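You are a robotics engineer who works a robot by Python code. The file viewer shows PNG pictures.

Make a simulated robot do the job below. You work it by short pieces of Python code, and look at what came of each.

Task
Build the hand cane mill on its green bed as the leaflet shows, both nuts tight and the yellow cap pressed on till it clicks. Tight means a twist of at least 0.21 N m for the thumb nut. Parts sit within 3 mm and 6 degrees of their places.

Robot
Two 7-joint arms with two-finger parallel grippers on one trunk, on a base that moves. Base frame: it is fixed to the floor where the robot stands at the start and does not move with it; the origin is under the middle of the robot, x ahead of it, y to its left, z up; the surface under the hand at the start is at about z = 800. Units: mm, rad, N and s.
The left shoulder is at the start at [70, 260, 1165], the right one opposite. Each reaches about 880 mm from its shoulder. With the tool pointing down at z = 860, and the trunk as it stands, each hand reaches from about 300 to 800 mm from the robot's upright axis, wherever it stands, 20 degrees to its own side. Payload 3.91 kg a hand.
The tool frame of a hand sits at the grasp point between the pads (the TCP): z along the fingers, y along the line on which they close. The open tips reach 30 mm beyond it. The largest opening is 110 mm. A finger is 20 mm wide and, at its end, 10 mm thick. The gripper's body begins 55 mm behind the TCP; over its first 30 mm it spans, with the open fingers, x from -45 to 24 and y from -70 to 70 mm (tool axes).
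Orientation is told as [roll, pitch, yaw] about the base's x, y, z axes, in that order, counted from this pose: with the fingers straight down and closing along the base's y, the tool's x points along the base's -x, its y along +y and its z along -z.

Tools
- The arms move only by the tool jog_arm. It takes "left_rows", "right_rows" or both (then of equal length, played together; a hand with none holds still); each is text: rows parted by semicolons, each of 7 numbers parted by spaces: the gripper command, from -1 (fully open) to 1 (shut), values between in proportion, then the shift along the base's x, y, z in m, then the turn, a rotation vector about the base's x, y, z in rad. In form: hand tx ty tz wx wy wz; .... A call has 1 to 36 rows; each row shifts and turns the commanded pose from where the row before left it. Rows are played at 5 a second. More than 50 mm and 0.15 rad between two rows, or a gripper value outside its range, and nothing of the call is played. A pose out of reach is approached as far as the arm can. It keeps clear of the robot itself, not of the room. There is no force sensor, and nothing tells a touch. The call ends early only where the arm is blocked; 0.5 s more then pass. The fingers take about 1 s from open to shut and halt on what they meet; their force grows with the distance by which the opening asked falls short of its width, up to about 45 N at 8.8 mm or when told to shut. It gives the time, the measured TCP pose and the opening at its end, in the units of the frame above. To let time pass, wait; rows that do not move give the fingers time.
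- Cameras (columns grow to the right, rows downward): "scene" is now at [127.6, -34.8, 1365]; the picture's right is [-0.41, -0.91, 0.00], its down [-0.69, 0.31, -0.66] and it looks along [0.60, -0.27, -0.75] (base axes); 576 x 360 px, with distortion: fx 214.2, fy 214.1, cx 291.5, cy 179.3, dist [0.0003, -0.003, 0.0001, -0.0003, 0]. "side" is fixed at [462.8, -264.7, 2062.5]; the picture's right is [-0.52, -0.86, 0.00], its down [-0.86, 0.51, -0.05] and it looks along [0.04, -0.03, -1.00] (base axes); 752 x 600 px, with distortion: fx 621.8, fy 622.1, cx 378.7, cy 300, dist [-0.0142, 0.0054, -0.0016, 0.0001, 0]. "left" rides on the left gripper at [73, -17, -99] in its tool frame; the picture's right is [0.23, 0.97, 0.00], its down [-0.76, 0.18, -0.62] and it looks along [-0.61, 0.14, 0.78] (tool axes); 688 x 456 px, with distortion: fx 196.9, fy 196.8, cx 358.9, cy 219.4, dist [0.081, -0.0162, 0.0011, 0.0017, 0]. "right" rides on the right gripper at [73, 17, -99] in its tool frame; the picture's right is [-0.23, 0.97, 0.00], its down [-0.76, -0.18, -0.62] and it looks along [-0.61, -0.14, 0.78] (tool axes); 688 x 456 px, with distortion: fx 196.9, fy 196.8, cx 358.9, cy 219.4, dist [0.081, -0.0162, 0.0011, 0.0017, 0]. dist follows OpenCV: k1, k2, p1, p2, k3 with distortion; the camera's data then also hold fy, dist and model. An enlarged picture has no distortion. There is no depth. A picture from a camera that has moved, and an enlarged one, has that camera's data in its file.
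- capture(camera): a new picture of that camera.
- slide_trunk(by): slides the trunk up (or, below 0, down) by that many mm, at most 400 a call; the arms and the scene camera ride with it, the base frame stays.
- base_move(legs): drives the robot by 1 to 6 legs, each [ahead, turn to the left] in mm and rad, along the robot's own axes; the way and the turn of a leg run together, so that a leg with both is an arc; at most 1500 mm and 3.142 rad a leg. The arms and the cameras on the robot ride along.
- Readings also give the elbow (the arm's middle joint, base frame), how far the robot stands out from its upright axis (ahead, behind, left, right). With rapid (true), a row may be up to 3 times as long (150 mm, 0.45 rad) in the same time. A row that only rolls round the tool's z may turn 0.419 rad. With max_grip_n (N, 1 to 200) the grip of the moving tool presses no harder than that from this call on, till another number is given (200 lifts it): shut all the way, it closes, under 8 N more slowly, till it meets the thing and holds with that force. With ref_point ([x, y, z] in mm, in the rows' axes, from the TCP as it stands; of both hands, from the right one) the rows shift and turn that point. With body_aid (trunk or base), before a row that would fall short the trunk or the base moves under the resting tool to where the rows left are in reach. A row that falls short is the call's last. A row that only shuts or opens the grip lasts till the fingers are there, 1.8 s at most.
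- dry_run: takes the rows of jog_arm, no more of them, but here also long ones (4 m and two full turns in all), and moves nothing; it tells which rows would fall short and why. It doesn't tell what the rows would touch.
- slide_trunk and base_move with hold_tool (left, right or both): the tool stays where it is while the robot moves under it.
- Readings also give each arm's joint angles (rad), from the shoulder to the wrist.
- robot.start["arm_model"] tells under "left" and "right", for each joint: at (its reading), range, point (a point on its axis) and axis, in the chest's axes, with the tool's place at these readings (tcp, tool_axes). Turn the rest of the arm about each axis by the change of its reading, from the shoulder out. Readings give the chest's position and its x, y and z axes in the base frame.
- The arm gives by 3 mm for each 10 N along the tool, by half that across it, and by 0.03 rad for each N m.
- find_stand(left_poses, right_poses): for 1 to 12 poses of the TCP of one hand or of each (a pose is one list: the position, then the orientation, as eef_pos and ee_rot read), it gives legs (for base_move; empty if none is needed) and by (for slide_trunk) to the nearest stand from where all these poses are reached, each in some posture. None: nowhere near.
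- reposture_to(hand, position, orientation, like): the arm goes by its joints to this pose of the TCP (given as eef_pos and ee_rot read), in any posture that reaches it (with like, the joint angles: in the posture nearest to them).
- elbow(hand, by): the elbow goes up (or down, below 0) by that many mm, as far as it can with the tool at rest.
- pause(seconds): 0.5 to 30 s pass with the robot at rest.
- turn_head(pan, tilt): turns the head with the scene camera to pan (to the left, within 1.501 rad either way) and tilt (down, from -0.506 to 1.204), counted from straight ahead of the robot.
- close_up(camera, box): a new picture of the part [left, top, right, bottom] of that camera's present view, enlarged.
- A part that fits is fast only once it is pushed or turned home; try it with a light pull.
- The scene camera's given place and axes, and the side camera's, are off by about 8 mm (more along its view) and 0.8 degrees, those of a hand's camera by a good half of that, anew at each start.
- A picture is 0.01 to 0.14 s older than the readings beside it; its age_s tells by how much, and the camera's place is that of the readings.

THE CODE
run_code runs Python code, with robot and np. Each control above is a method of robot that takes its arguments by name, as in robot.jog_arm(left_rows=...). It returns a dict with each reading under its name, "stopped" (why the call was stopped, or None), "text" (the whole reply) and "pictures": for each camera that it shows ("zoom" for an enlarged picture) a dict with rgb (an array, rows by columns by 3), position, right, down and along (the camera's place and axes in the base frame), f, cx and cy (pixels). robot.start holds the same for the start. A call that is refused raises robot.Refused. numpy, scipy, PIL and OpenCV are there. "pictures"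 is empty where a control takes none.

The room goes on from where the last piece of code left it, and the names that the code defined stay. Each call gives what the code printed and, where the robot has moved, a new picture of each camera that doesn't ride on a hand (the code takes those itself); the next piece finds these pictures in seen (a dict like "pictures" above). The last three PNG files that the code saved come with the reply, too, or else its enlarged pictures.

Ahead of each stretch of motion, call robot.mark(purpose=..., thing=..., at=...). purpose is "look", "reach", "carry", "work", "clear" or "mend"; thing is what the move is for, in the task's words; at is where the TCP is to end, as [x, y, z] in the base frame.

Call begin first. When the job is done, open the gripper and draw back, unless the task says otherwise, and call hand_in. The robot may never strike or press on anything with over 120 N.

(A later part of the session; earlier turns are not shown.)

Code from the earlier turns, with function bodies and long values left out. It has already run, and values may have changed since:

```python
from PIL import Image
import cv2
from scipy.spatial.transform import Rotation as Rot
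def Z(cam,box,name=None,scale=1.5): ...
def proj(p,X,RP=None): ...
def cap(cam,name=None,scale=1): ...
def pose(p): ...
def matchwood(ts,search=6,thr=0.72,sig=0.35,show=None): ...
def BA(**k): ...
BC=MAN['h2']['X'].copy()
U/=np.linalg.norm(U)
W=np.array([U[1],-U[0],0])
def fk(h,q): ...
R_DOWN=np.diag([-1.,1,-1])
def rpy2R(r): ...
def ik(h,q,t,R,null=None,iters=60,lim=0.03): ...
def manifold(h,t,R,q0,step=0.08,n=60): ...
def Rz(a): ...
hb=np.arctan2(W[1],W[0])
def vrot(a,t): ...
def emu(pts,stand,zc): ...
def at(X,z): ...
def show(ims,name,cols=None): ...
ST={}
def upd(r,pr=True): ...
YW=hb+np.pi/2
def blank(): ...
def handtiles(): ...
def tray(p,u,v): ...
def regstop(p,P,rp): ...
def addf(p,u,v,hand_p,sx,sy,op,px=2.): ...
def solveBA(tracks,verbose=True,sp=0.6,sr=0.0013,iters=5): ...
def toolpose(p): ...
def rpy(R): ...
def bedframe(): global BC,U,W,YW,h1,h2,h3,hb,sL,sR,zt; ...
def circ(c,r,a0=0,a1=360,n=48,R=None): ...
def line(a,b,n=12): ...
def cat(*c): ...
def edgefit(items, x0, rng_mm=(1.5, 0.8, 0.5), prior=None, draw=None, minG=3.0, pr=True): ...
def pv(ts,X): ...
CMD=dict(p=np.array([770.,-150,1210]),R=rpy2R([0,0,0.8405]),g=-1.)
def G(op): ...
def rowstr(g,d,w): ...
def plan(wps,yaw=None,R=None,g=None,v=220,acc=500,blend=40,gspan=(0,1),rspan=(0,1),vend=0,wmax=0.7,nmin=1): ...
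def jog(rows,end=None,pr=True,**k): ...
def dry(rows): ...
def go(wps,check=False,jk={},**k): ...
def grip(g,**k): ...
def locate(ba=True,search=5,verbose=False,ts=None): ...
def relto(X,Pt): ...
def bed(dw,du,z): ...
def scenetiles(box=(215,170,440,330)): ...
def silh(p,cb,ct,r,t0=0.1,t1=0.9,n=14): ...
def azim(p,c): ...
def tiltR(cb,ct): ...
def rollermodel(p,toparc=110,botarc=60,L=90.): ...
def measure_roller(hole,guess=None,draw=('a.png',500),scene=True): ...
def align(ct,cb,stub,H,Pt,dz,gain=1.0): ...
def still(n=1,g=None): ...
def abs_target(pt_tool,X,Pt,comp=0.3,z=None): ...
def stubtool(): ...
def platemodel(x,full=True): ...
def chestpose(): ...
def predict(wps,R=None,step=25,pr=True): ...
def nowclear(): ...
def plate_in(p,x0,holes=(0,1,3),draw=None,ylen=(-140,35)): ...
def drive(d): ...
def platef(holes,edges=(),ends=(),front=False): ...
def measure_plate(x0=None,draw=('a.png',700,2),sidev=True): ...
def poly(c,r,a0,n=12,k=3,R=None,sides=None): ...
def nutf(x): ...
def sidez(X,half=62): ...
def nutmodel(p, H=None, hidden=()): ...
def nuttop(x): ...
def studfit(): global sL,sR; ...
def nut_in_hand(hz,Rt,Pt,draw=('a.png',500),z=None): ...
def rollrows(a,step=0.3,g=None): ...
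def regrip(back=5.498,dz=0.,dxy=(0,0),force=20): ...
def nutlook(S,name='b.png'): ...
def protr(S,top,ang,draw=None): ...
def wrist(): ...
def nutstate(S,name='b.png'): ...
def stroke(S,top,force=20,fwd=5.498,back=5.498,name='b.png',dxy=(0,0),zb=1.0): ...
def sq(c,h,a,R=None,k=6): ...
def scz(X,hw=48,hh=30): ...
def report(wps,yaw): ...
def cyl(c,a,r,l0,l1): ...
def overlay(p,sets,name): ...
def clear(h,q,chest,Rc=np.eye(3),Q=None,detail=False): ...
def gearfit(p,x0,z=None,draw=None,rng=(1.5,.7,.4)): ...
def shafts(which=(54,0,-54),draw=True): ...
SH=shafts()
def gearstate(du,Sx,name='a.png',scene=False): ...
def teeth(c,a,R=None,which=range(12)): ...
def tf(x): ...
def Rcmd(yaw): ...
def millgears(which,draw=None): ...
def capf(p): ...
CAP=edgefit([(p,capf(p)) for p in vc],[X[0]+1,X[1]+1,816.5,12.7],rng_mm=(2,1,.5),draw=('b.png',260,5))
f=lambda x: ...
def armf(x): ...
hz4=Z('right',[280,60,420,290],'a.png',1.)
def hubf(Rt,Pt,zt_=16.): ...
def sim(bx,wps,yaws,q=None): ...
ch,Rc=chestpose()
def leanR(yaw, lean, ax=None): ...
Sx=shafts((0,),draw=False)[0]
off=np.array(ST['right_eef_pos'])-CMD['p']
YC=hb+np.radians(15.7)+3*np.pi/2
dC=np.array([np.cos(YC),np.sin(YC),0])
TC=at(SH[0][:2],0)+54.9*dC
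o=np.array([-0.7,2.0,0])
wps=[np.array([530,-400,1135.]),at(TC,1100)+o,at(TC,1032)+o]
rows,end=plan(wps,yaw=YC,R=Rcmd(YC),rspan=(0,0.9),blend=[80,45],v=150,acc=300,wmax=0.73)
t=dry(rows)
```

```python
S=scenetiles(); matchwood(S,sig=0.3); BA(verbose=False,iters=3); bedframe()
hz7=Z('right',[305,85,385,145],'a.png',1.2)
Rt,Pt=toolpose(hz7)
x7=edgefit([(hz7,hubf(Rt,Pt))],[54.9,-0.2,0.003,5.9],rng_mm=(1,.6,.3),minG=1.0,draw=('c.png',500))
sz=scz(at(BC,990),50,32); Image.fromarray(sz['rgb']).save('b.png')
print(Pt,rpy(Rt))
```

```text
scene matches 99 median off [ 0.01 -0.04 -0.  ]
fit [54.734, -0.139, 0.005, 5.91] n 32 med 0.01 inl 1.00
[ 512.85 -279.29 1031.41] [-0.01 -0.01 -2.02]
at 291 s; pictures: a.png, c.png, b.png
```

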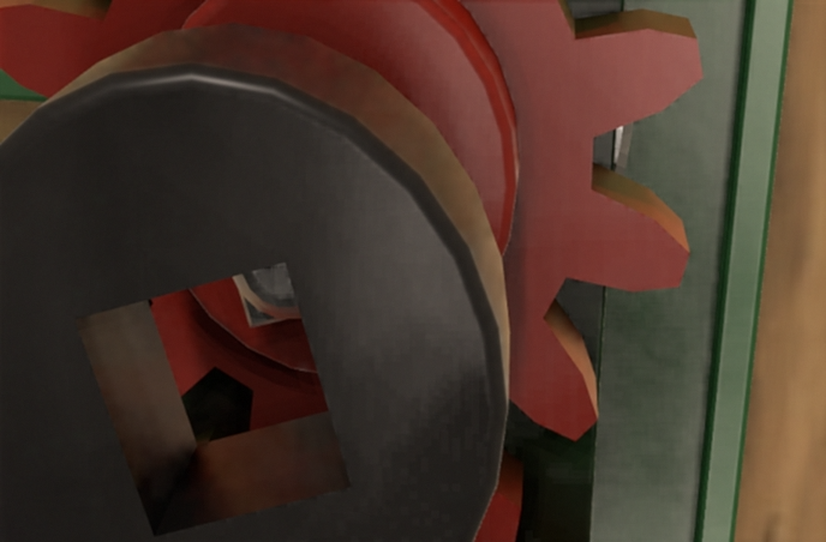

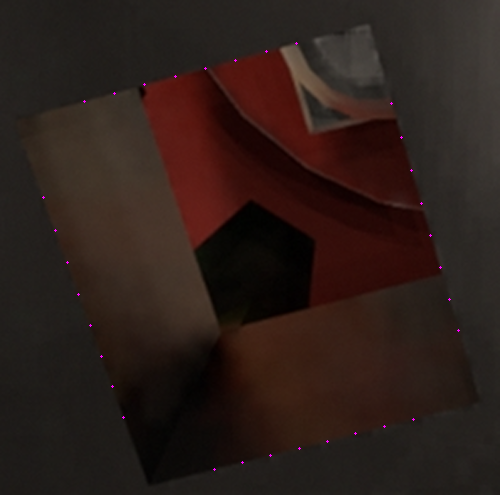

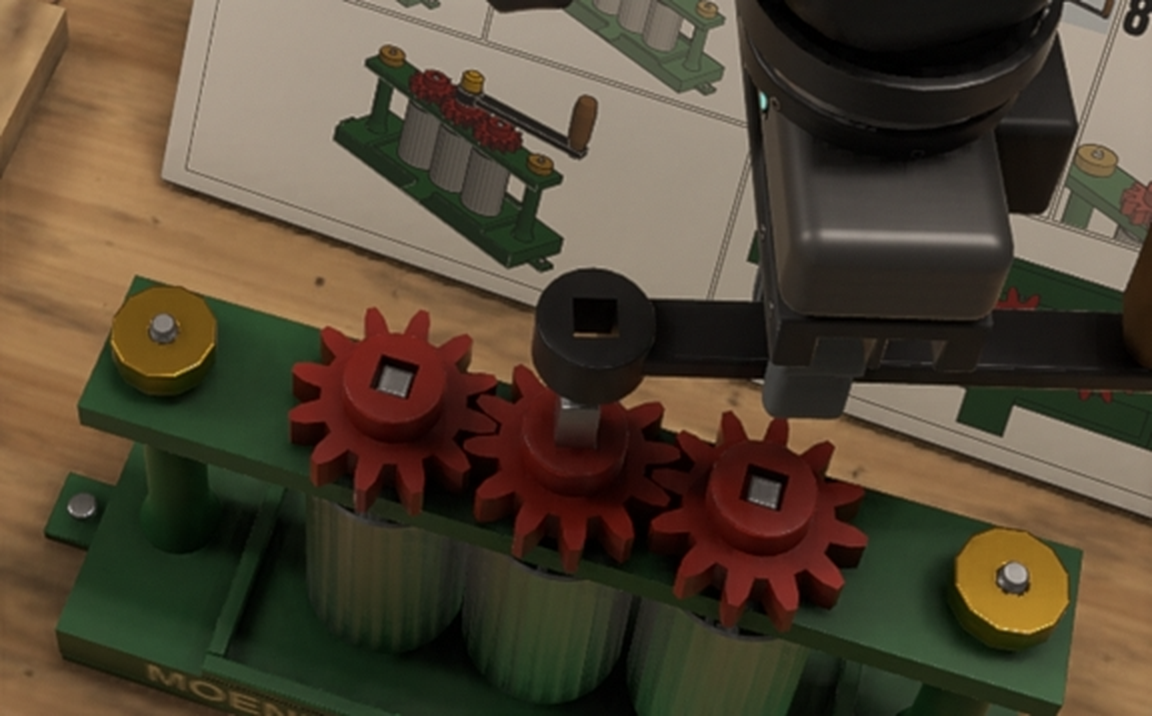

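```python
def hubstate(hz,sz=None,pr=True):
    Rt,Pt=toolpose(hz); Rm=Rt@R_DOWN.T
    x=edgefit([(hz,hubf(Rt,Pt))],[54.8,-0.15,0.004,5.9],rng_mm=(1,.6,.3),minG=1.0,pr=False)
    k=5.885/x[3]; cam_t=Rt.T@(pose(hz)[1]-Pt); ht=cam_t+(np.array([x[0],x[1],16.])-cam_t)*k
    top=Pt+Rt@ht; bot=Pt+Rt@(ht+[0,0,16.5]); e=bot[:2]-SH[0][:2]
    ya=(rpy(Rt)[2]+x[2]-(hb+np.radians(15.7))+np.pi/4)%(np.pi/2)-np.pi/4
    print('hub in tool',ht,'top',top,'bottom',bot,'err',e,'yaw err deg %.2f'%np.degrees(ya))
    if sz is not None:
        xs=edgefit([(p,lambda x:sq(x[:3],5.885,x[3],k=8)) for p in (hz,sz)],[*top,rpy(Rt)[2]+x[2]],rng_mm=(1,.6,.3),minG=1.0,draw=('c.png',400))
    return ht,e,ya,bot,Rt,Pt
ht,e,ya,bot,Rt,Pt=hubstate(hz7,sz)
print(SH[0],BC)
# overlay of the shaft model in the hand picture
im=hz7['rgb'].copy()
for X in np.vstack([sq([*SH[0][:2],975.],5.5,hb+np.radians(15.7),k=12)[0],circ([*SH[0][:2],985.],4.,n=40)[0]]):
    u,v=proj(hz7,X)[0]; cv2.circle(im,(int(round(u)),int(round(v))),1,(0,255,0),-1)
Image.fromarray(im[180:420,140:420]).resize((1120,960),Image.LANCZOS).save('a.png')
```

```text
hub in tool [54.83 -0.04 15.53] top [ 536.34 -229.86 1015.52] bottom [ 536.09 -229.86  999.02] err [-0.34 -0.56] yaw err deg 0.63
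fit [536.413, -229.847, 1015.803, -2.013] n 64 med 0.03 inl 0.88
[ 536.43 -229.3   973.78   -0.45    4.67    2.4 ] [ 535.98 -229.34  823.15]
at 291 s; pictures: c.png, a.png
```

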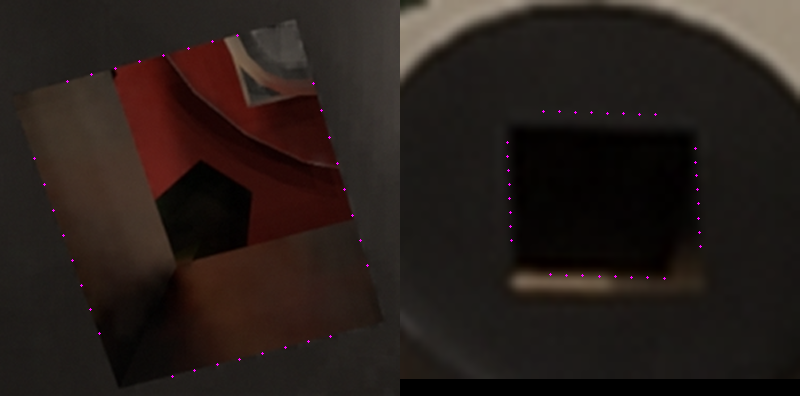

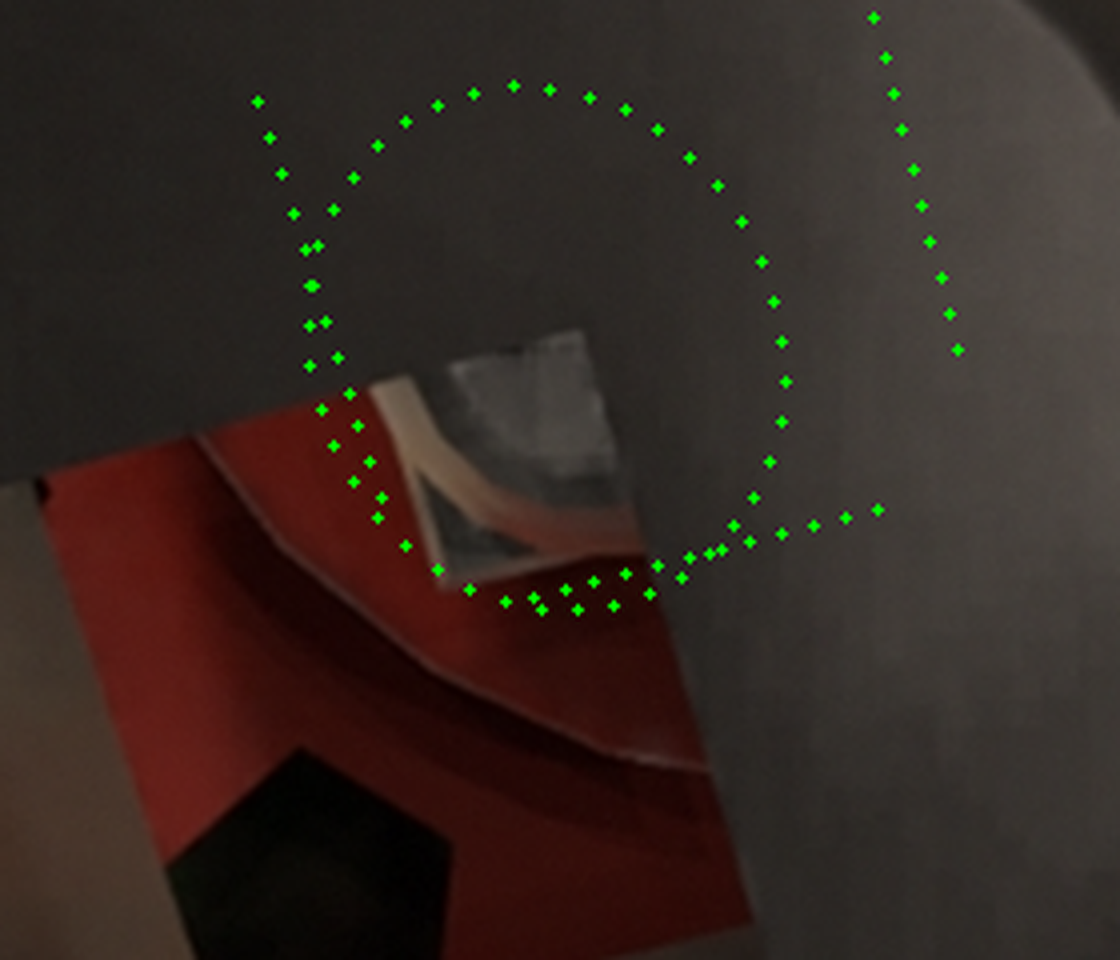

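```python
Rg,Pg=toolpose(hz4)
Rc_t=Rg.T@Rz(rpy(Rg)[2]+0.004)                    # crank frame (x hub->knob, z up) in the tool
Rc_t=Rc_t@Rot.from_rotvec([0,0.007,0]).as_matrix() # knob end sagged ~7 mrad
Rw=Rt@Rc_t; err=Rot.from_matrix(Rw@Rz(YC).T).as_rotvec(); print('crank rot err mrad',err*1e3)
Rn=Rot.from_rotvec(-0.85*err).as_matrix()@CMD['R']
hb_t=ht+[0,0,16.5]
Rtrue=Rot.from_rotvec(-0.85*err).as_matrix()@Rt
want=np.r_[SH[0][:2],977.5]; Pn=want-Rtrue@hb_t
d=Pn-Pt; print('delta',d)
rows,end=plan([CMD['p']+[d[0],d[1],-6],CMD['p']+d],R=Rn,yaw=CMD['yaw']-0.85*err[2],rspan=(0,0.35),v=40,acc=150,blend=3)
jog(rows,end)
ts,Rt,Pt=locate()
hz8=Z('right',[305,85,385,145],'a.png',1.2)
sz=scz(at(BC,985),40,25); Image.fromarray(sz['rgb']).save('b.png')
ht,e,ya,bot,Rt,Pt=hubstate(hz8)
print(Rot.from_matrix(Rt@Rc_t@Rz(YC).T).as_rotvec()*1e3)
```

```text
crank rot err mrad [ 7.93 14.05  9.5 ]
delta [ -0.44   0.97 -21.47]
t 292.9 pos [511.7, -276.6, 1012.0] rot [0.001, -0.003, -2.029] open 19.2 q [1.632, 0.705, -2.124, 2.21, -1.124, -0.257, -1.246] base [119.7, -0.4, 0.009] chest [123.1, -1.5, 1381.4] stopped None
["right joints allow a turn about the tool's z of: [4.189, -1.745]"]
   cmd [ 511.23 -275.67 1010.53] read-cmd [ 0.47 -0.93  1.47] rot err mrad [4.32 6.34 0.53]
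right matches 18 median off [ 0.75  1.16 -0.01]
tool by camera [ 512.01 -276.88 1011.61] rpy mrad [   -0.42    -3.03 -2030.85] | minus cmd [ 0.78 -1.21  1.08] [ 4.93  7.62 -1.33]
hub in tool [54.78 -0.05 15.59] top [ 536.27 -227.81  995.85] bottom [ 536.24 -227.86  979.35] err [-0.2   1.44] yaw err deg -0.57
[ 5.52  0.92 -2.43]
at 293 s; pictures: scene, side, a.png, b.png
```

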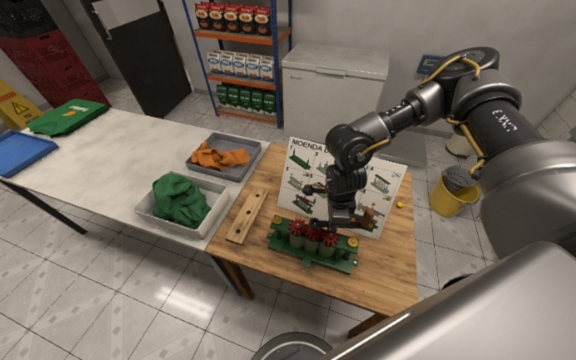

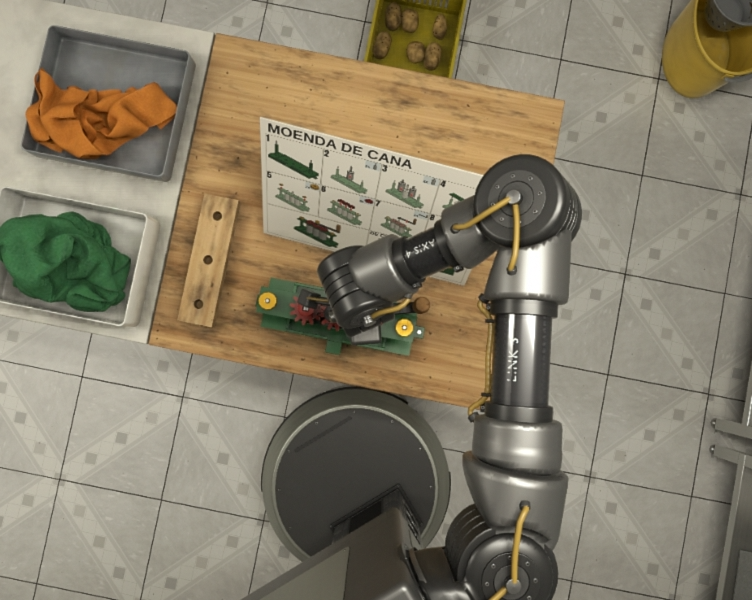

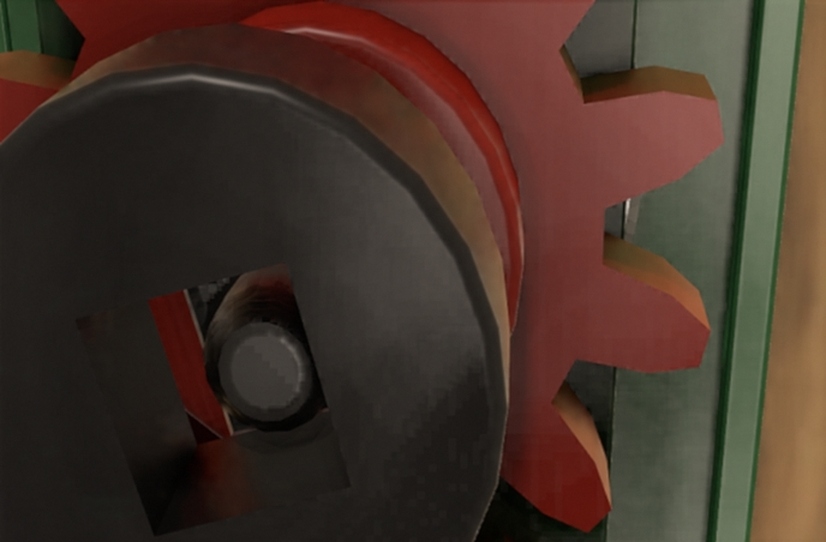

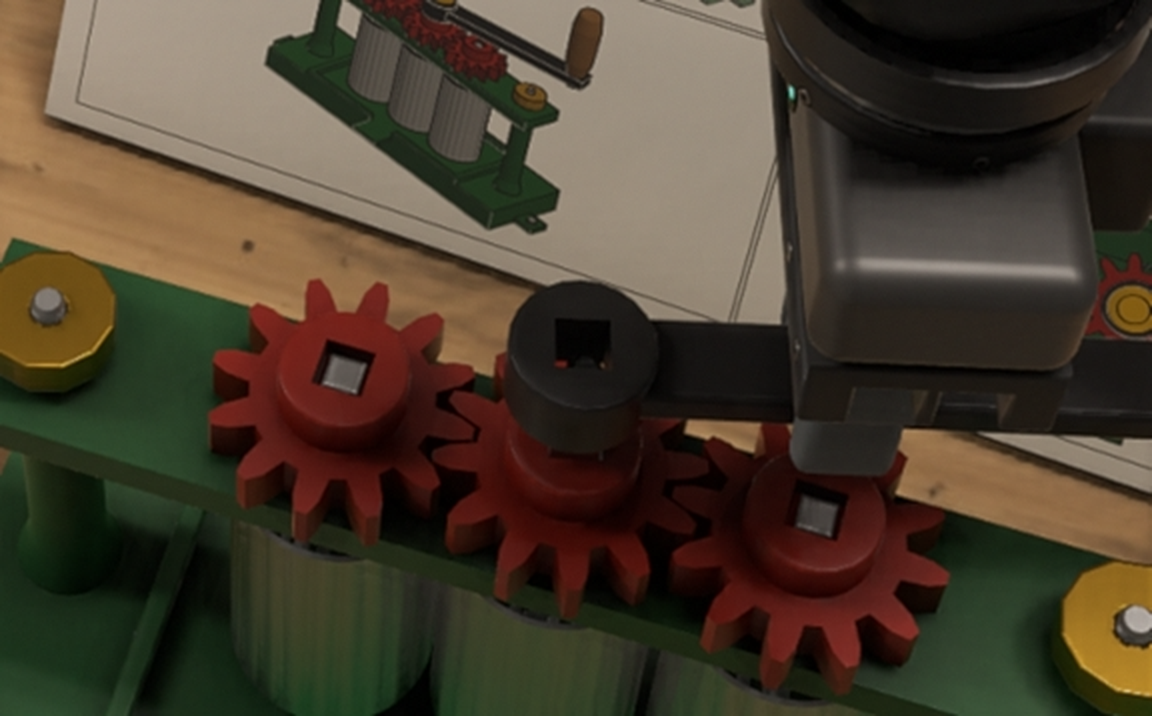

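```python
d=np.array([0.15,-1.3,0])
rows,end=plan([CMD['p']+d+[0,0,-1.5],CMD['p']+d+[0,0,-9]],v=20,acc=80,blend=1,nmin=4)
jog(rows,end)
ts,Rt,Pt=locate()
hz9=Z('right',[305,85,385,145],'a.png',1.2)
ht,e,ya,bot,Rt,Pt=hubstate(hz9)
print(Rot.from_matrix(Rt@Rc_t@Rz(YC).T).as_rotvec()*1e3)
```

```text
t 293.9 pos [512.0, -278.6, 1001.8] rot [0.001, -0.003, -2.029] open 19.2 q [1.607, 0.709, -2.128, 2.189, -1.11, -0.274, -1.271] base [119.7, -0.4, 0.009] chest [123.0, -1.4, 1381.3] stopped None
["right joints allow a turn about the tool's z of: [4.189, -1.745]"]
   cmd [ 511.38 -276.97 1001.53] read-cmd [ 0.62 -1.63  0.27] rot err mrad [4.32 6.34 0.53]
right matches 19 median off [-0.43 -0.26 -0.  ]
tool by camera [ 511.87 -278.5  1002.05] rpy mrad [   -0.71    -3.52 -2030.22] | minus cmd [ 0.49 -1.53  0.52] [ 4.61  8.1  -0.7 ]
hub in tool [54.8  -0.05 15.61] top [ 536.09 -229.4   986.24] bottom [ 536.05 -229.45  969.74] err [-0.38 -0.15] yaw err deg -0.42
[ 5.21  1.4  -1.8 ]
at 294 s; pictures: scene, side, a.png
```

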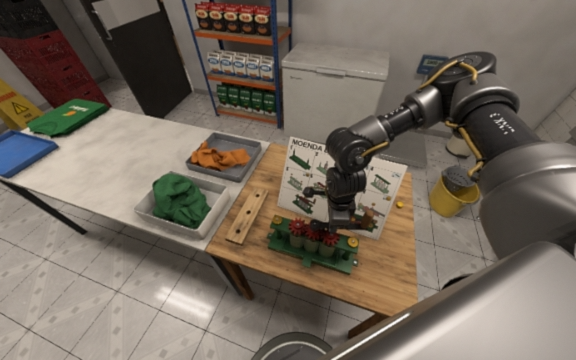

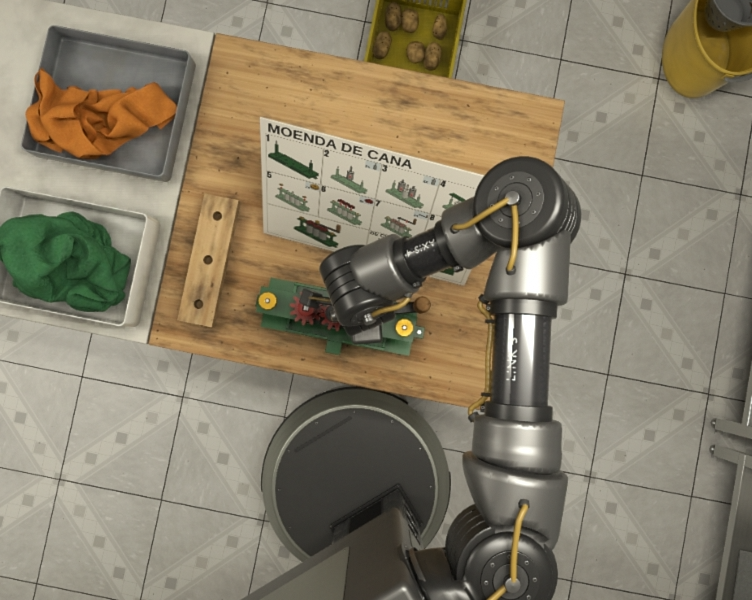

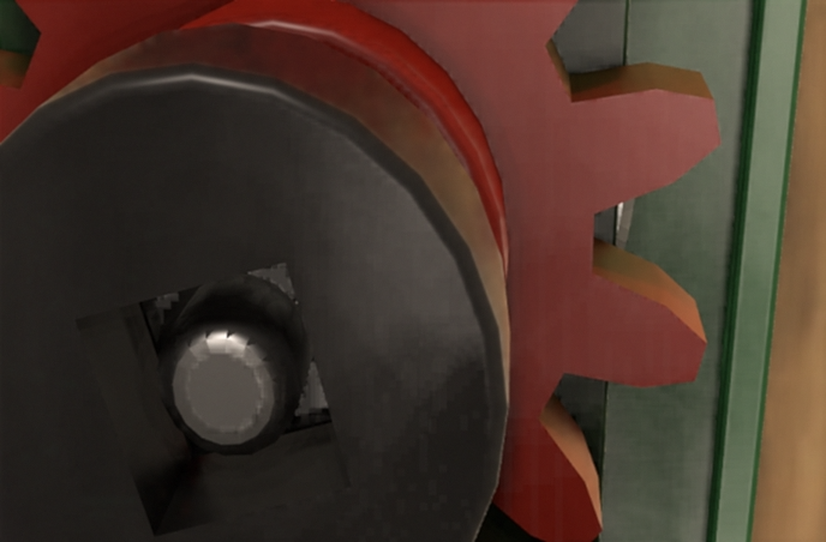

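```python
rows,end=plan([CMD['p']+[0.2,0.1,-17.3]],v=25,acc=80,nmin=4)
jog(rows,end)
ts,Rt,Pt=locate()
hz10=Z('right',[305,85,385,145],'a.png',1.2)
ht,e,ya,bot,Rt,Pt=hubstate(hz10)
print(Rot.from_matrix(Rt@Rc_t@Rz(YC).T).as_rotvec()*1e3)
sz=scz(bed(10,-40,970),50,31); Image.fromarray(sz['rgb']).save('b.png')
```

```text
t 295.4 pos [511.7, -277.9, 987.2] rot [0.001, 0.002, -2.031] open 19.2 q [1.58, 0.7, -2.152, 2.157, -1.072, -0.302, -1.299] base [119.6, -0.4, 0.009] chest [121.2, 0.3, 1381.8] stopped None
["right joints allow a turn about the tool's z of: [4.189, -1.745]"]
   cmd [ 511.58 -276.87  984.23] read-cmd [ 0.12 -1.03  2.97] rot err mrad [ 8.81  4.12 -1.45]
right matches 18 median off [-0.36  0.25 -0.  ]
tool by camera [ 512.02 -278.08  987.71] rpy mrad [    2.26     1.85 -2030.61] | minus cmd [ 0.44 -1.21  3.48] [ 8.11  3.06 -1.05]
hub in tool [55.6   0.55 10.58] top [ 537.22 -228.49  977.24] bottom [ 537.26 -228.48  960.74] err [0.83 0.82] yaw err deg 0.59
[ 8.7  -3.65 -2.16]
at 295 s; pictures: scene, side, a.png, b.png
```

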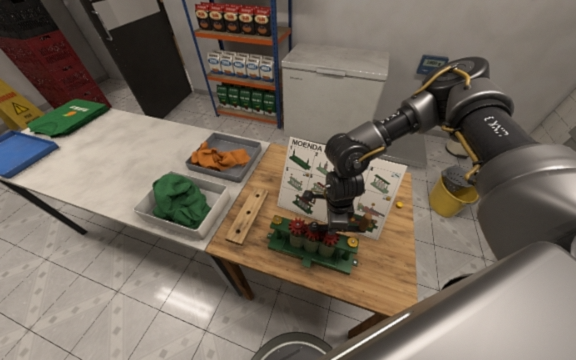

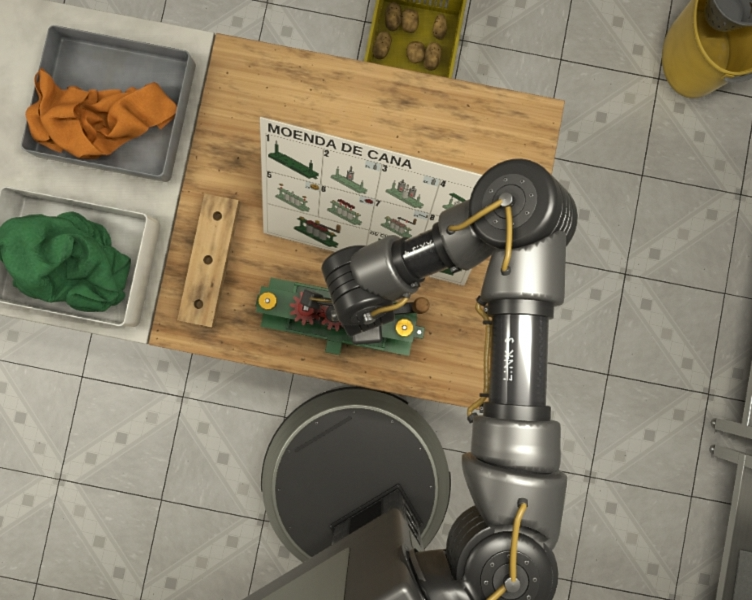

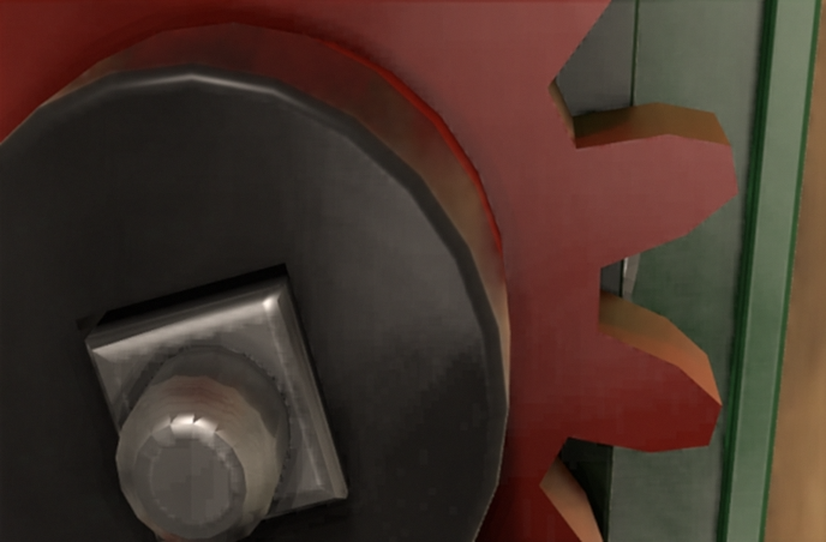

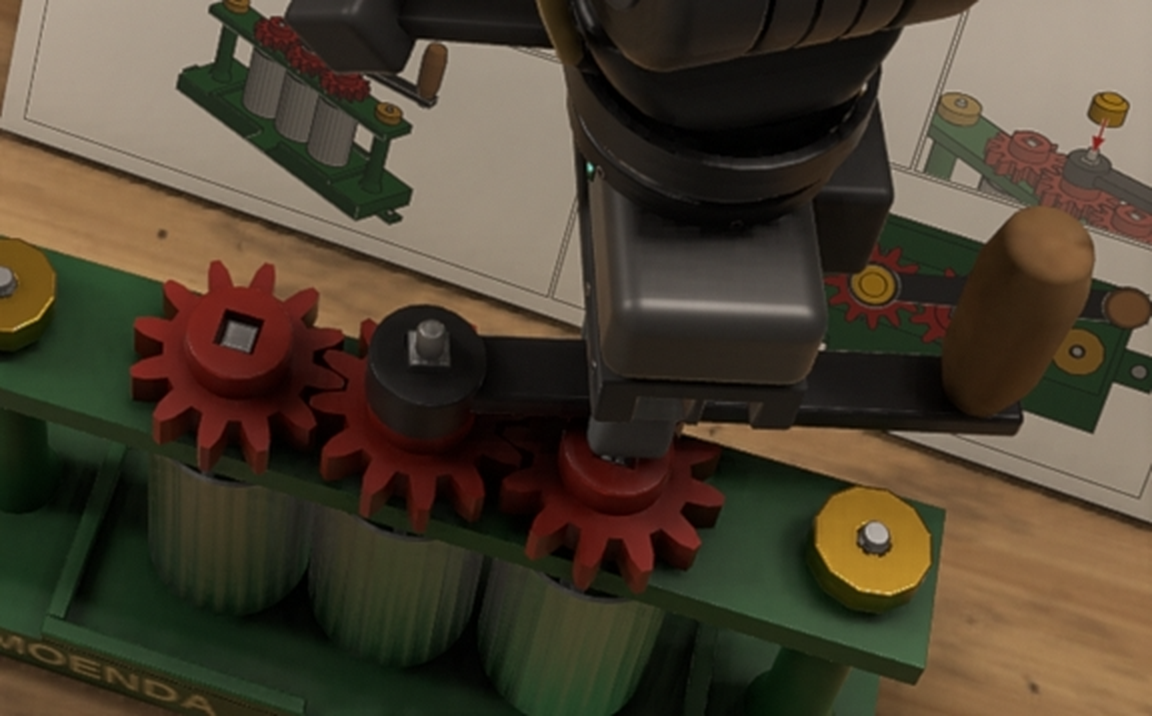

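```python
hc=cap('right','c.png',1.5)
S=scenetiles(); matchwood(S,sig=0.3); BA(verbose=False,iters=3); bedframe()
szz=scz(at(BC,965),24,15); Image.fromarray(szz['rgb']).save('b.png')
hzb=Z('right',[290,85,380,160],None,1.2)
xx=edgefit([(p,lambda x:circ(x[:3],x[3],n=40)) for p in (hzb,szz)],[*SH[0][:2],972.,15.3],rng_mm=(1,.6,.4),minG=1.5,draw=('a.png',600))
```

```text
scene matches 99 median off [ 0.03  0.01 -0.  ]
fit [536.218, -228.903, 971.797, 15.606] n 74 med 0.14 inl 0.80
at 295 s; pictures: c.png, b.png, a.png
```

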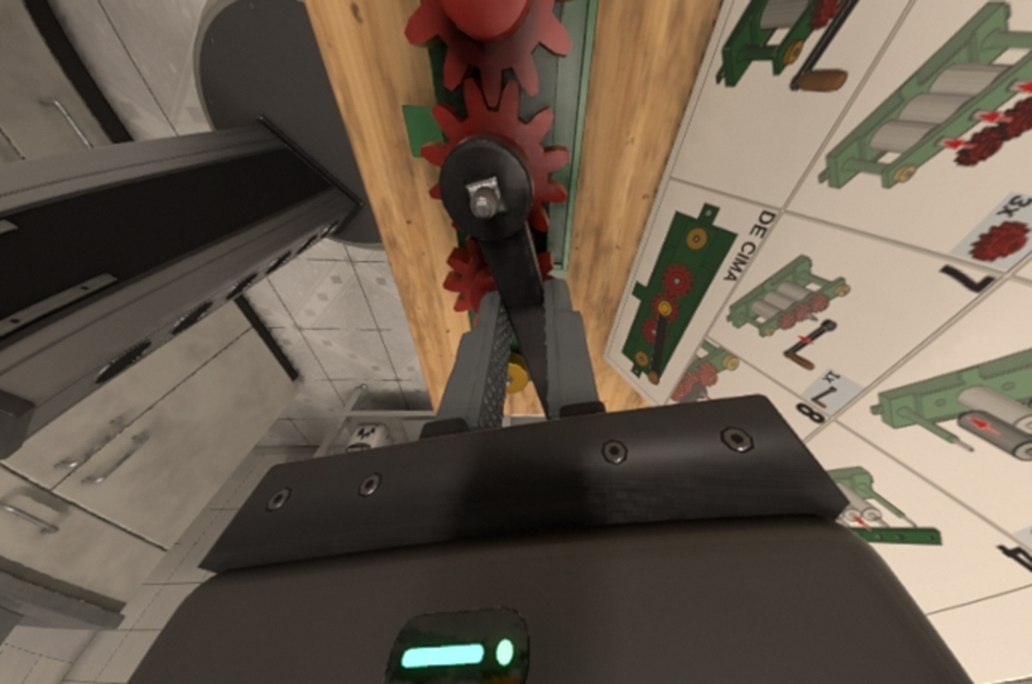

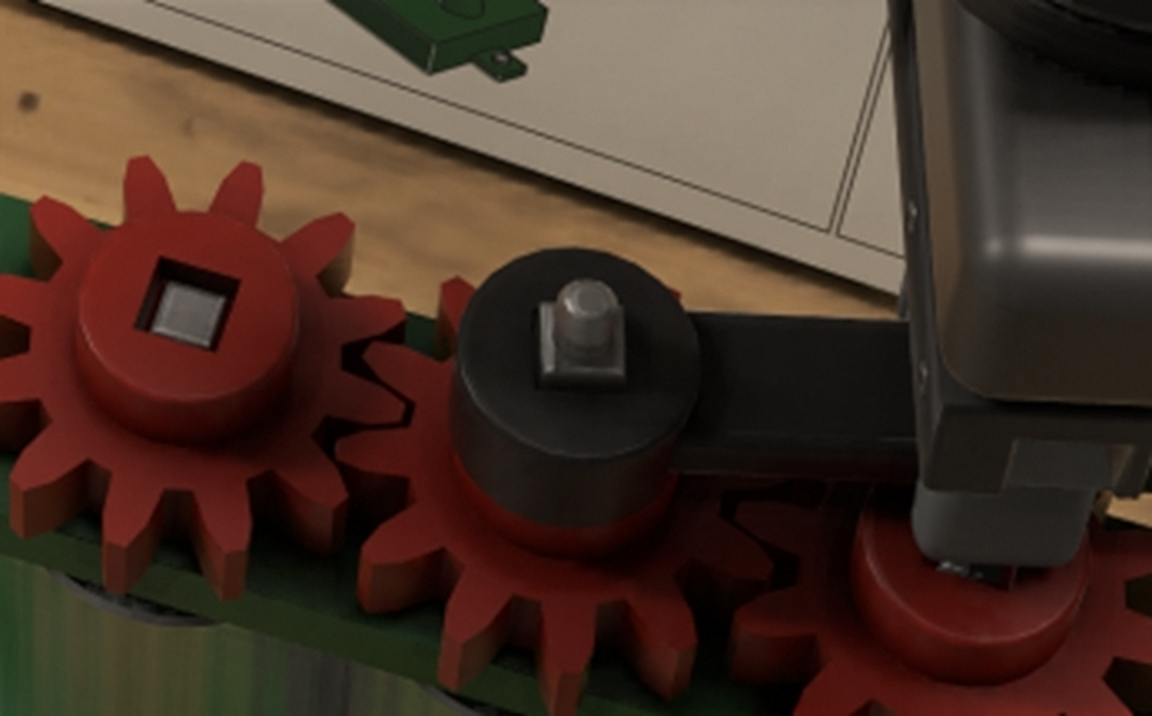

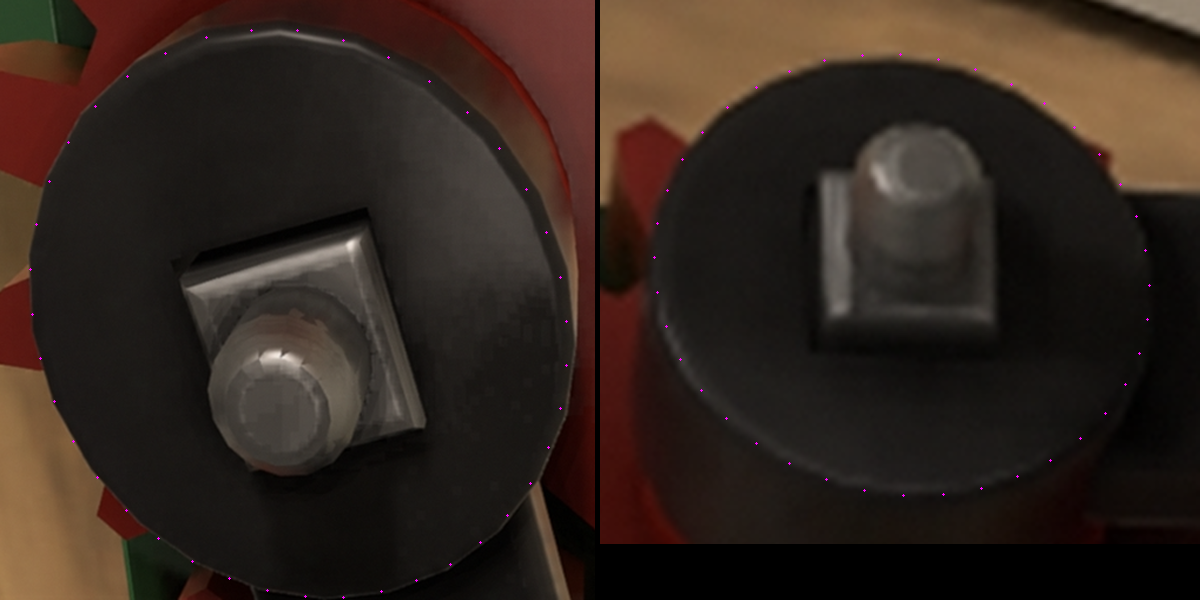

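```python
KN=at(SH[0][:2],0)+149*dC
KNOB=np.vstack([circ(at(KN,z),13,n=12)[0] for z in np.arange(965,1044,6)])
def simrows(rows,pr=True):
    ch,Rc=chestpose(); q=np.array(ST['right_joint angles']); p=CMD['p'].copy(); R=CMD['R'].copy(); lo={}; lk={}
    for i,r in enumerate(rows):
        v=np.array(r.split(),float); p=p+v[1:4]*1000; R=Rot.from_rotvec(v[4:7]).as_matrix()@R
        q,ok=ik('right',q,Rc.T@(p-ch),Rc.T@R)
        d=clear('right',q,ch,Rc,detail=True); k=min(d,key=d.get); d2=clear('right',q,ch,Rc,Q=KNOB,detail=True); k2=min(d2,key=d2.get)
        if pr: print(i,p.round(),q,ok,'leaf %s %.0f'%(k,d[k]),'knob %s %.0f'%(k2,d2[k2]))
LEAN=0.18
Rcap=leanR(YW,LEAN); RcapC=Rot.from_rotvec([-0.002,0.003,0]).as_matrix()@Rcap
axc=-Rcap[:,2]
PCAP=at(CAP,810.)+axc*(24.4/np.cos(LEAN)); print(PCAP)
sav=dict(CMD); CMD['p']=CMD['p']+[0,0,2]; CMD['g']=G(44)
wps=[at(CMD['p'],1110),PCAP+axc*285+[-15,10,0],PCAP+axc*48]
rows,end=plan(wps,yaw=YW,R=RcapC,g=G(50),rspan=(0.05,0.72),blend=[45,110],v=180,acc=400,wmax=0.73)
simrows(rows); CMD.update(sav); print(len(rows))
```

```text
[ 552.55 -666.35  834.4 ]
0 [ 512. -277.  989.] [ 1.58  0.69 -2.15  2.16 -1.08 -0.31 -1.29] True leaf fing 116 knob body 37
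1 [ 512. -277.  996.] [ 1.6   0.7  -2.15  2.18 -1.09 -0.3  -1.28] True leaf fing 120 knob body 37
2 [ 512. -277. 1007.] [ 1.63  0.7  -2.14  2.2  -1.1  -0.28 -1.25] True leaf fing 126 knob body 41
3 [ 512. -277. 1024.] [ 1.67  0.71 -2.13  2.23 -1.13 -0.25 -1.22] True leaf fing 133 knob body 51
4 [ 512. -277. 1043.] [ 1.71  0.72 -2.12  2.27 -1.15 -0.21 -1.05] True leaf fing 142 knob body 65
5 [ 512. -277. 1062.] [ 1.76  0.73 -2.1   2.3  -1.17 -0.17 -0.89] True leaf fing 152 knob fing 66
6 [ 512. -279. 1082.] [ 1.81  0.75 -2.09  2.33 -1.18 -0.13 -0.74] True leaf fing 160 knob fing 61
7 [ 511. -288. 1099.] [ 1.86  0.78 -2.08  2.35 -1.2  -0.08 -0.61] True leaf fing 163 knob fing 55
8 [ 511. -305. 1108.] [ 1.9   0.84 -2.09  2.36 -1.21 -0.06 -0.53] True leaf fing 158 knob fing 50
9 [ 511. -324. 1111.] [ 1.91  0.91 -2.1   2.35 -1.22 -0.05 -0.46] True leaf fing 150 knob fing 45
10 [ 510. -343. 1111.] [ 1.93  0.97 -2.11  2.33 -1.23 -0.04 -0.4 ] True leaf fing 141 knob fing 41
11 [ 510. -363. 1111.] [ 1.94  1.04 -2.12  2.31 -1.24 -0.03 -0.34] True leaf fing 133 knob fing 40
12 [ 510. -382. 1111.] [ 1.96  1.1  -2.13  2.29 -1.25 -0.03 -0.28] True leaf fing 126 knob fing 42
13 [ 509. -402. 1111.] [ 1.97  1.16 -2.14  2.26 -1.26 -0.02 -0.23] True leaf fing 120 knob fing 46
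14 [ 509. -421. 1112.] [ 1.99  1.21 -2.14  2.23 -1.28 -0.   -0.18] True leaf fing 115 knob fing 53
15 [ 508. -440. 1112.] [ 2.    1.26 -2.15  2.19 -1.29  0.01 -0.12] True leaf fing 110 knob fing 64
16 [ 508. -460. 1112.] [ 2.02  1.31 -2.15  2.14 -1.31  0.02 -0.07] True leaf fing 107 knob fing 78
17 [ 508. -479. 1112.] [ 2.03  1.35 -2.15  2.1  -1.32  0.03 -0.01] True leaf fing 101 knob fing 96
18 [ 507. -499. 1113.] [ 2.04  1.39 -2.15  2.05 -1.34  0.04  0.04] True leaf fing 83 knob fing 115
19 [ 507. -518. 1113.] [ 2.05  1.42 -2.14  1.99 -1.36  0.06  0.09] True leaf fing 64 knob fing 136
20 [ 507. -538. 1113.] [ 2.06  1.45 -2.14  1.93 -1.37  0.07  0.15] True leaf fing 45 knob fing 156
21 [ 506. -557. 1113.] [ 2.07  1.47 -2.14  1.87 -1.38  0.08  0.2 ] True leaf fing 30 knob fing 175
22 [ 506. -576. 1113.] [ 2.07  1.49 -2.14  1.8  -1.39  0.09  0.26] True leaf fing 24 knob fing 191
23 [ 506. -596. 1113.] [ 2.08  1.5  -2.13  1.72 -1.4   0.11  0.32] True leaf fing 26 knob fing 203
24 [ 506. -615. 1111.] [ 2.07  1.51 -2.14  1.65 -1.39  0.12  0.37] True leaf fing 36 knob fing 213
25 [ 506. -634. 1107.] [ 2.06  1.51 -2.15  1.56 -1.38  0.14  0.43] True leaf fing 55 knob fing 223
26 [ 507. -651. 1098.] [ 2.03  1.5  -2.16  1.48 -1.34  0.17  0.5 ] True leaf fing 71 knob fing 231
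27 [ 509. -666. 1085.] [ 1.99  1.48 -2.18  1.41 -1.28  0.2   0.58] True leaf fing 83 knob fing 238
28 [ 512. -676. 1069.] [ 1.94  1.46 -2.21  1.35 -1.21  0.24  0.64] True leaf fing 89 knob body 243
29 [ 515. -682. 1051.] [ 1.88  1.43 -2.24  1.3  -1.13  0.28  0.64] True leaf body 88 knob body 243
30 [ 519. -685. 1032.] [ 1.81  1.4  -2.26  1.27 -1.04  0.31  0.65] True leaf body 78 knob body 240
31 [ 522. -685. 1013.] [ 1.75  1.37 -2.28  1.24 -0.96  0.34  0.68] True leaf body 70 knob body 237
32 [ 526. -683.  994.] [ 1.68  1.34 -2.29  1.22 -0.88  0.36  0.7 ] True leaf body 66 knob body 234
33 [ 529. -681.  975.] [ 1.6   1.31 -2.29  1.19 -0.8   0.38  0.74] True leaf body 63 knob body 233
34 [ 533. -680.  956.] [ 1.53  1.27 -2.29  1.16 -0.73  0.4   0.77] True leaf body 60 knob body 231
35 [ 537. -678.  937.] [ 1.46  1.24 -2.29  1.12 -0.66  0.42  0.8 ] True leaf body 57 knob body 230
36 [ 540. -676.  918.] [ 1.39  1.2  -2.28  1.07 -0.6   0.44  0.82] True leaf body 55 knob body 229
37 [ 543. -675.  902.] [ 1.33  1.16 -2.27  1.03 -0.55  0.46  0.85] True leaf body 55 knob body 228
38 [ 545. -674.  891.] [ 1.28  1.14 -2.26  0.99 -0.52  0.47  0.86] True leaf body 55 knob body 228
39 [ 546. -673.  884.] [ 1.26  1.12 -2.26  0.97 -0.5   0.48  0.87] True leaf body 55 knob body 228
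40 [ 547. -673.  882.] [ 1.25  1.12 -2.25  0.96 -0.49  0.48  0.87] True leaf body 55 knob body 228
41
at 295 s; pictures: none, as the robot has not moved
```

```python
sav=dict(CMD); CMD['p']=CMD['p']+[0,0,2]; CMD['g']=G(44)
wps=[at(CMD['p'],1110),np.array([524,-690,1122.]),PCAP+axc*48]
rows,end=plan(wps,yaw=YW,R=RcapC,g=G(50),rspan=(0.03,0.83),blend=[55,85],v=190,acc=500,wmax=0.745)
simrows(rows); CMD.update(sav); print(len(rows))
t=dry([rowstr(G(44),[0,0,2],[0,0,0])]+rows[:35])
```

```text
0 [ 512. -277.  990.] [ 1.58  0.69 -2.15  2.17 -1.08 -0.31 -1.29] True leaf fing 117 knob body 37
1 [ 512. -277. 1001.] [ 1.61  0.7  -2.15  2.19 -1.1  -0.29 -1.26] True leaf fing 123 knob body 39
2 [ 512. -277. 1020.] [ 1.66  0.71 -2.13  2.23 -1.12 -0.26 -1.16] True leaf fing 131 knob body 48
3 [ 512. -277. 1044.] [ 1.71  0.72 -2.12  2.27 -1.15 -0.21 -0.99] True leaf fing 143 knob body 65
4 [ 512. -278. 1067.] [ 1.77  0.74 -2.1   2.31 -1.17 -0.16 -0.83] True leaf fing 154 knob fing 64
5 [ 512. -285. 1089.] [ 1.83  0.77 -2.09  2.34 -1.19 -0.11 -0.69] True leaf fing 160 knob fing 57
6 [ 512. -302. 1105.] [ 1.88  0.83 -2.08  2.35 -1.21 -0.06 -0.6 ] True leaf fing 157 knob fing 52
7 [ 513. -324. 1111.] [ 1.91  0.91 -2.09  2.34 -1.22 -0.04 -0.54] True leaf fing 147 knob fing 47
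8 [ 514. -348. 1112.] [ 1.93  0.98 -2.11  2.32 -1.24 -0.03 -0.5 ] True leaf fing 135 knob fing 44
9 [ 514. -371. 1113.] [ 1.95  1.05 -2.12  2.29 -1.25 -0.02 -0.46] True leaf fing 124 knob fing 44
10 [ 515. -394. 1113.] [ 1.97  1.12 -2.13  2.25 -1.26 -0.01 -0.42] True leaf fing 114 knob fing 47
11 [ 516. -418. 1114.] [ 1.99  1.18 -2.14  2.21 -1.28  0.01 -0.38] True leaf fing 104 knob fing 53
12 [ 517. -441. 1115.] [ 2.    1.24 -2.14  2.16 -1.3   0.02 -0.34] True leaf fing 96 knob fing 63
13 [ 517. -465. 1115.] [ 2.02  1.29 -2.14  2.1  -1.32  0.04 -0.3 ] True leaf fing 88 knob fing 79
14 [ 518. -488. 1116.] [ 2.03  1.33 -2.15  2.04 -1.34  0.05 -0.26] True leaf fing 83 knob fing 99
15 [ 519. -511. 1117.] [ 2.05  1.37 -2.15  1.98 -1.35  0.06 -0.23] True leaf fing 76 knob fing 122
16 [ 519. -535. 1117.] [ 2.06  1.4  -2.14  1.9  -1.37  0.08 -0.19] True leaf fing 59 knob fing 147
17 [ 520. -558. 1118.] [ 2.06  1.42 -2.14  1.82 -1.38  0.09 -0.15] True leaf fing 40 knob fing 174
18 [ 521. -581. 1119.] [ 2.07  1.44 -2.14  1.74 -1.39  0.11 -0.11] True leaf fing 30 knob fing 200
19 [ 521. -605. 1120.] [ 2.07  1.45 -2.14  1.65 -1.4   0.13 -0.07] True leaf fing 31 knob fing 225
20 [ 522. -628. 1118.] [ 2.06  1.44 -2.15  1.55 -1.39  0.15 -0.03] True leaf fing 38 knob fing 246
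21 [ 524. -650. 1112.] [ 2.04  1.43 -2.16  1.44 -1.37  0.18  0.02] True leaf fing 56 knob fing 261
22 [ 526. -669. 1098.] [ 1.99  1.42 -2.18  1.35 -1.31  0.22  0.09] True leaf fing 74 knob body 267
23 [ 528. -680. 1078.] [ 1.92  1.4  -2.2   1.28 -1.23  0.26  0.19] True leaf fing 88 knob body 262
24 [ 530. -684. 1055.] [ 1.84  1.38 -2.21  1.25 -1.14  0.29  0.33] True leaf body 86 knob body 253
25 [ 533. -684. 1032.] [ 1.75  1.36 -2.21  1.23 -1.05  0.32  0.49] True leaf body 72 knob body 243
26 [ 535. -682. 1008.] [ 1.66  1.34 -2.2   1.21 -0.96  0.34  0.65] True leaf body 60 knob body 235
27 [ 537. -680.  985.] [ 1.58  1.31 -2.2   1.18 -0.87  0.36  0.71] True leaf body 57 knob body 232
28 [ 539. -679.  962.] [ 1.5   1.27 -2.21  1.14 -0.79  0.39  0.74] True leaf body 55 knob body 231
29 [ 541. -677.  939.] [ 1.42  1.23 -2.2   1.1  -0.71  0.41  0.77] True leaf body 53 knob body 230
30 [ 544. -675.  916.] [ 1.34  1.19 -2.2   1.05 -0.63  0.43  0.79] True leaf body 53 knob body 228
31 [ 545. -674.  897.] [ 1.27  1.15 -2.19  0.99 -0.58  0.45  0.82] True leaf body 54 knob body 228
32 [ 546. -673.  885.] [ 1.23  1.13 -2.19  0.96 -0.55  0.47  0.83] True leaf body 55 knob body 228
33 [ 547. -673.  882.] [ 1.22  1.12 -2.18  0.95 -0.54  0.47  0.83] True leaf body 55 knob body 228
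34
dry: every row is in reach
at 295 s; pictures: scene, side
```

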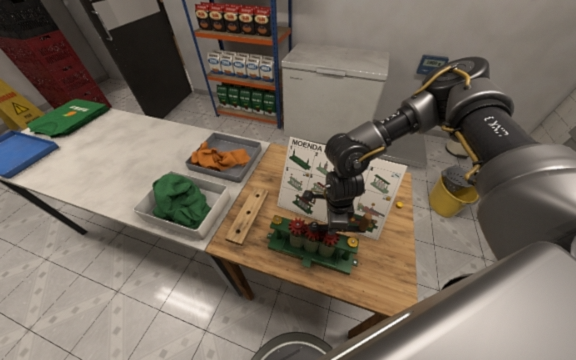

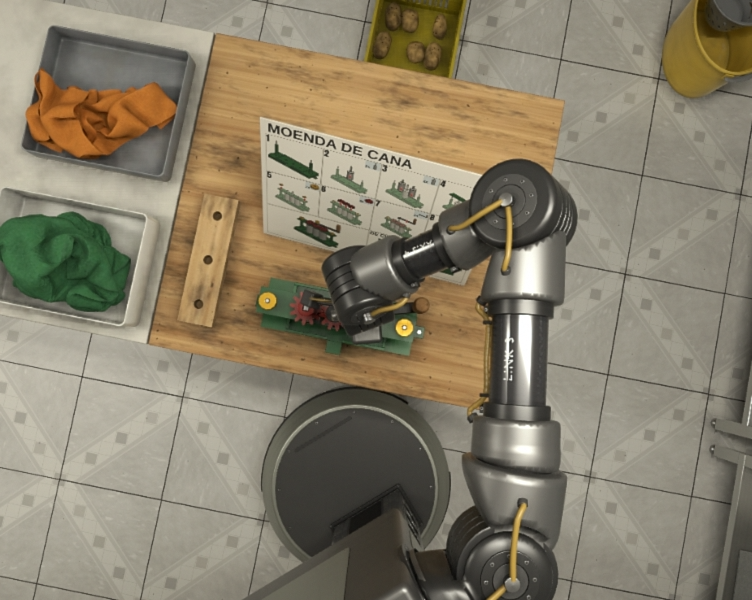

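```python
robot.mark(purpose='clear',thing='crank',at=[512,-277,1110])
jog([rowstr(1,[0,0,2],[0,0,0]),rowstr(G(44),[0,0,0],[0,0,0])],dict(p=CMD['p']+[0,0,2],g=G(44)))
hz11=Z('right',[280,60,420,290],'a.png',1.)
sz=scz(bed(10,-55,975),48,30); Image.fromarray(sz['rgb']).save('b.png')
```

```text
t 296.2 pos [511.6, -278.7, 988.4] rot [0.001, -0.004, -2.029] open 44.5 q [1.581, 0.695, -2.152, 2.159, -1.079, -0.3, -1.292] base [119.7, -0.4, 0.009] chest [122.5, 0.0, 1381.8] stopped None
["right joints allow a turn about the tool's z of: [4.189, -1.745]"]
   cmd [ 511.58 -276.87  986.23] read-cmd [ 0.02 -1.83  2.17] rot err mrad [3.42 6.79 0.53]
at 296 s; pictures: scene, side, a.png, b.png
```

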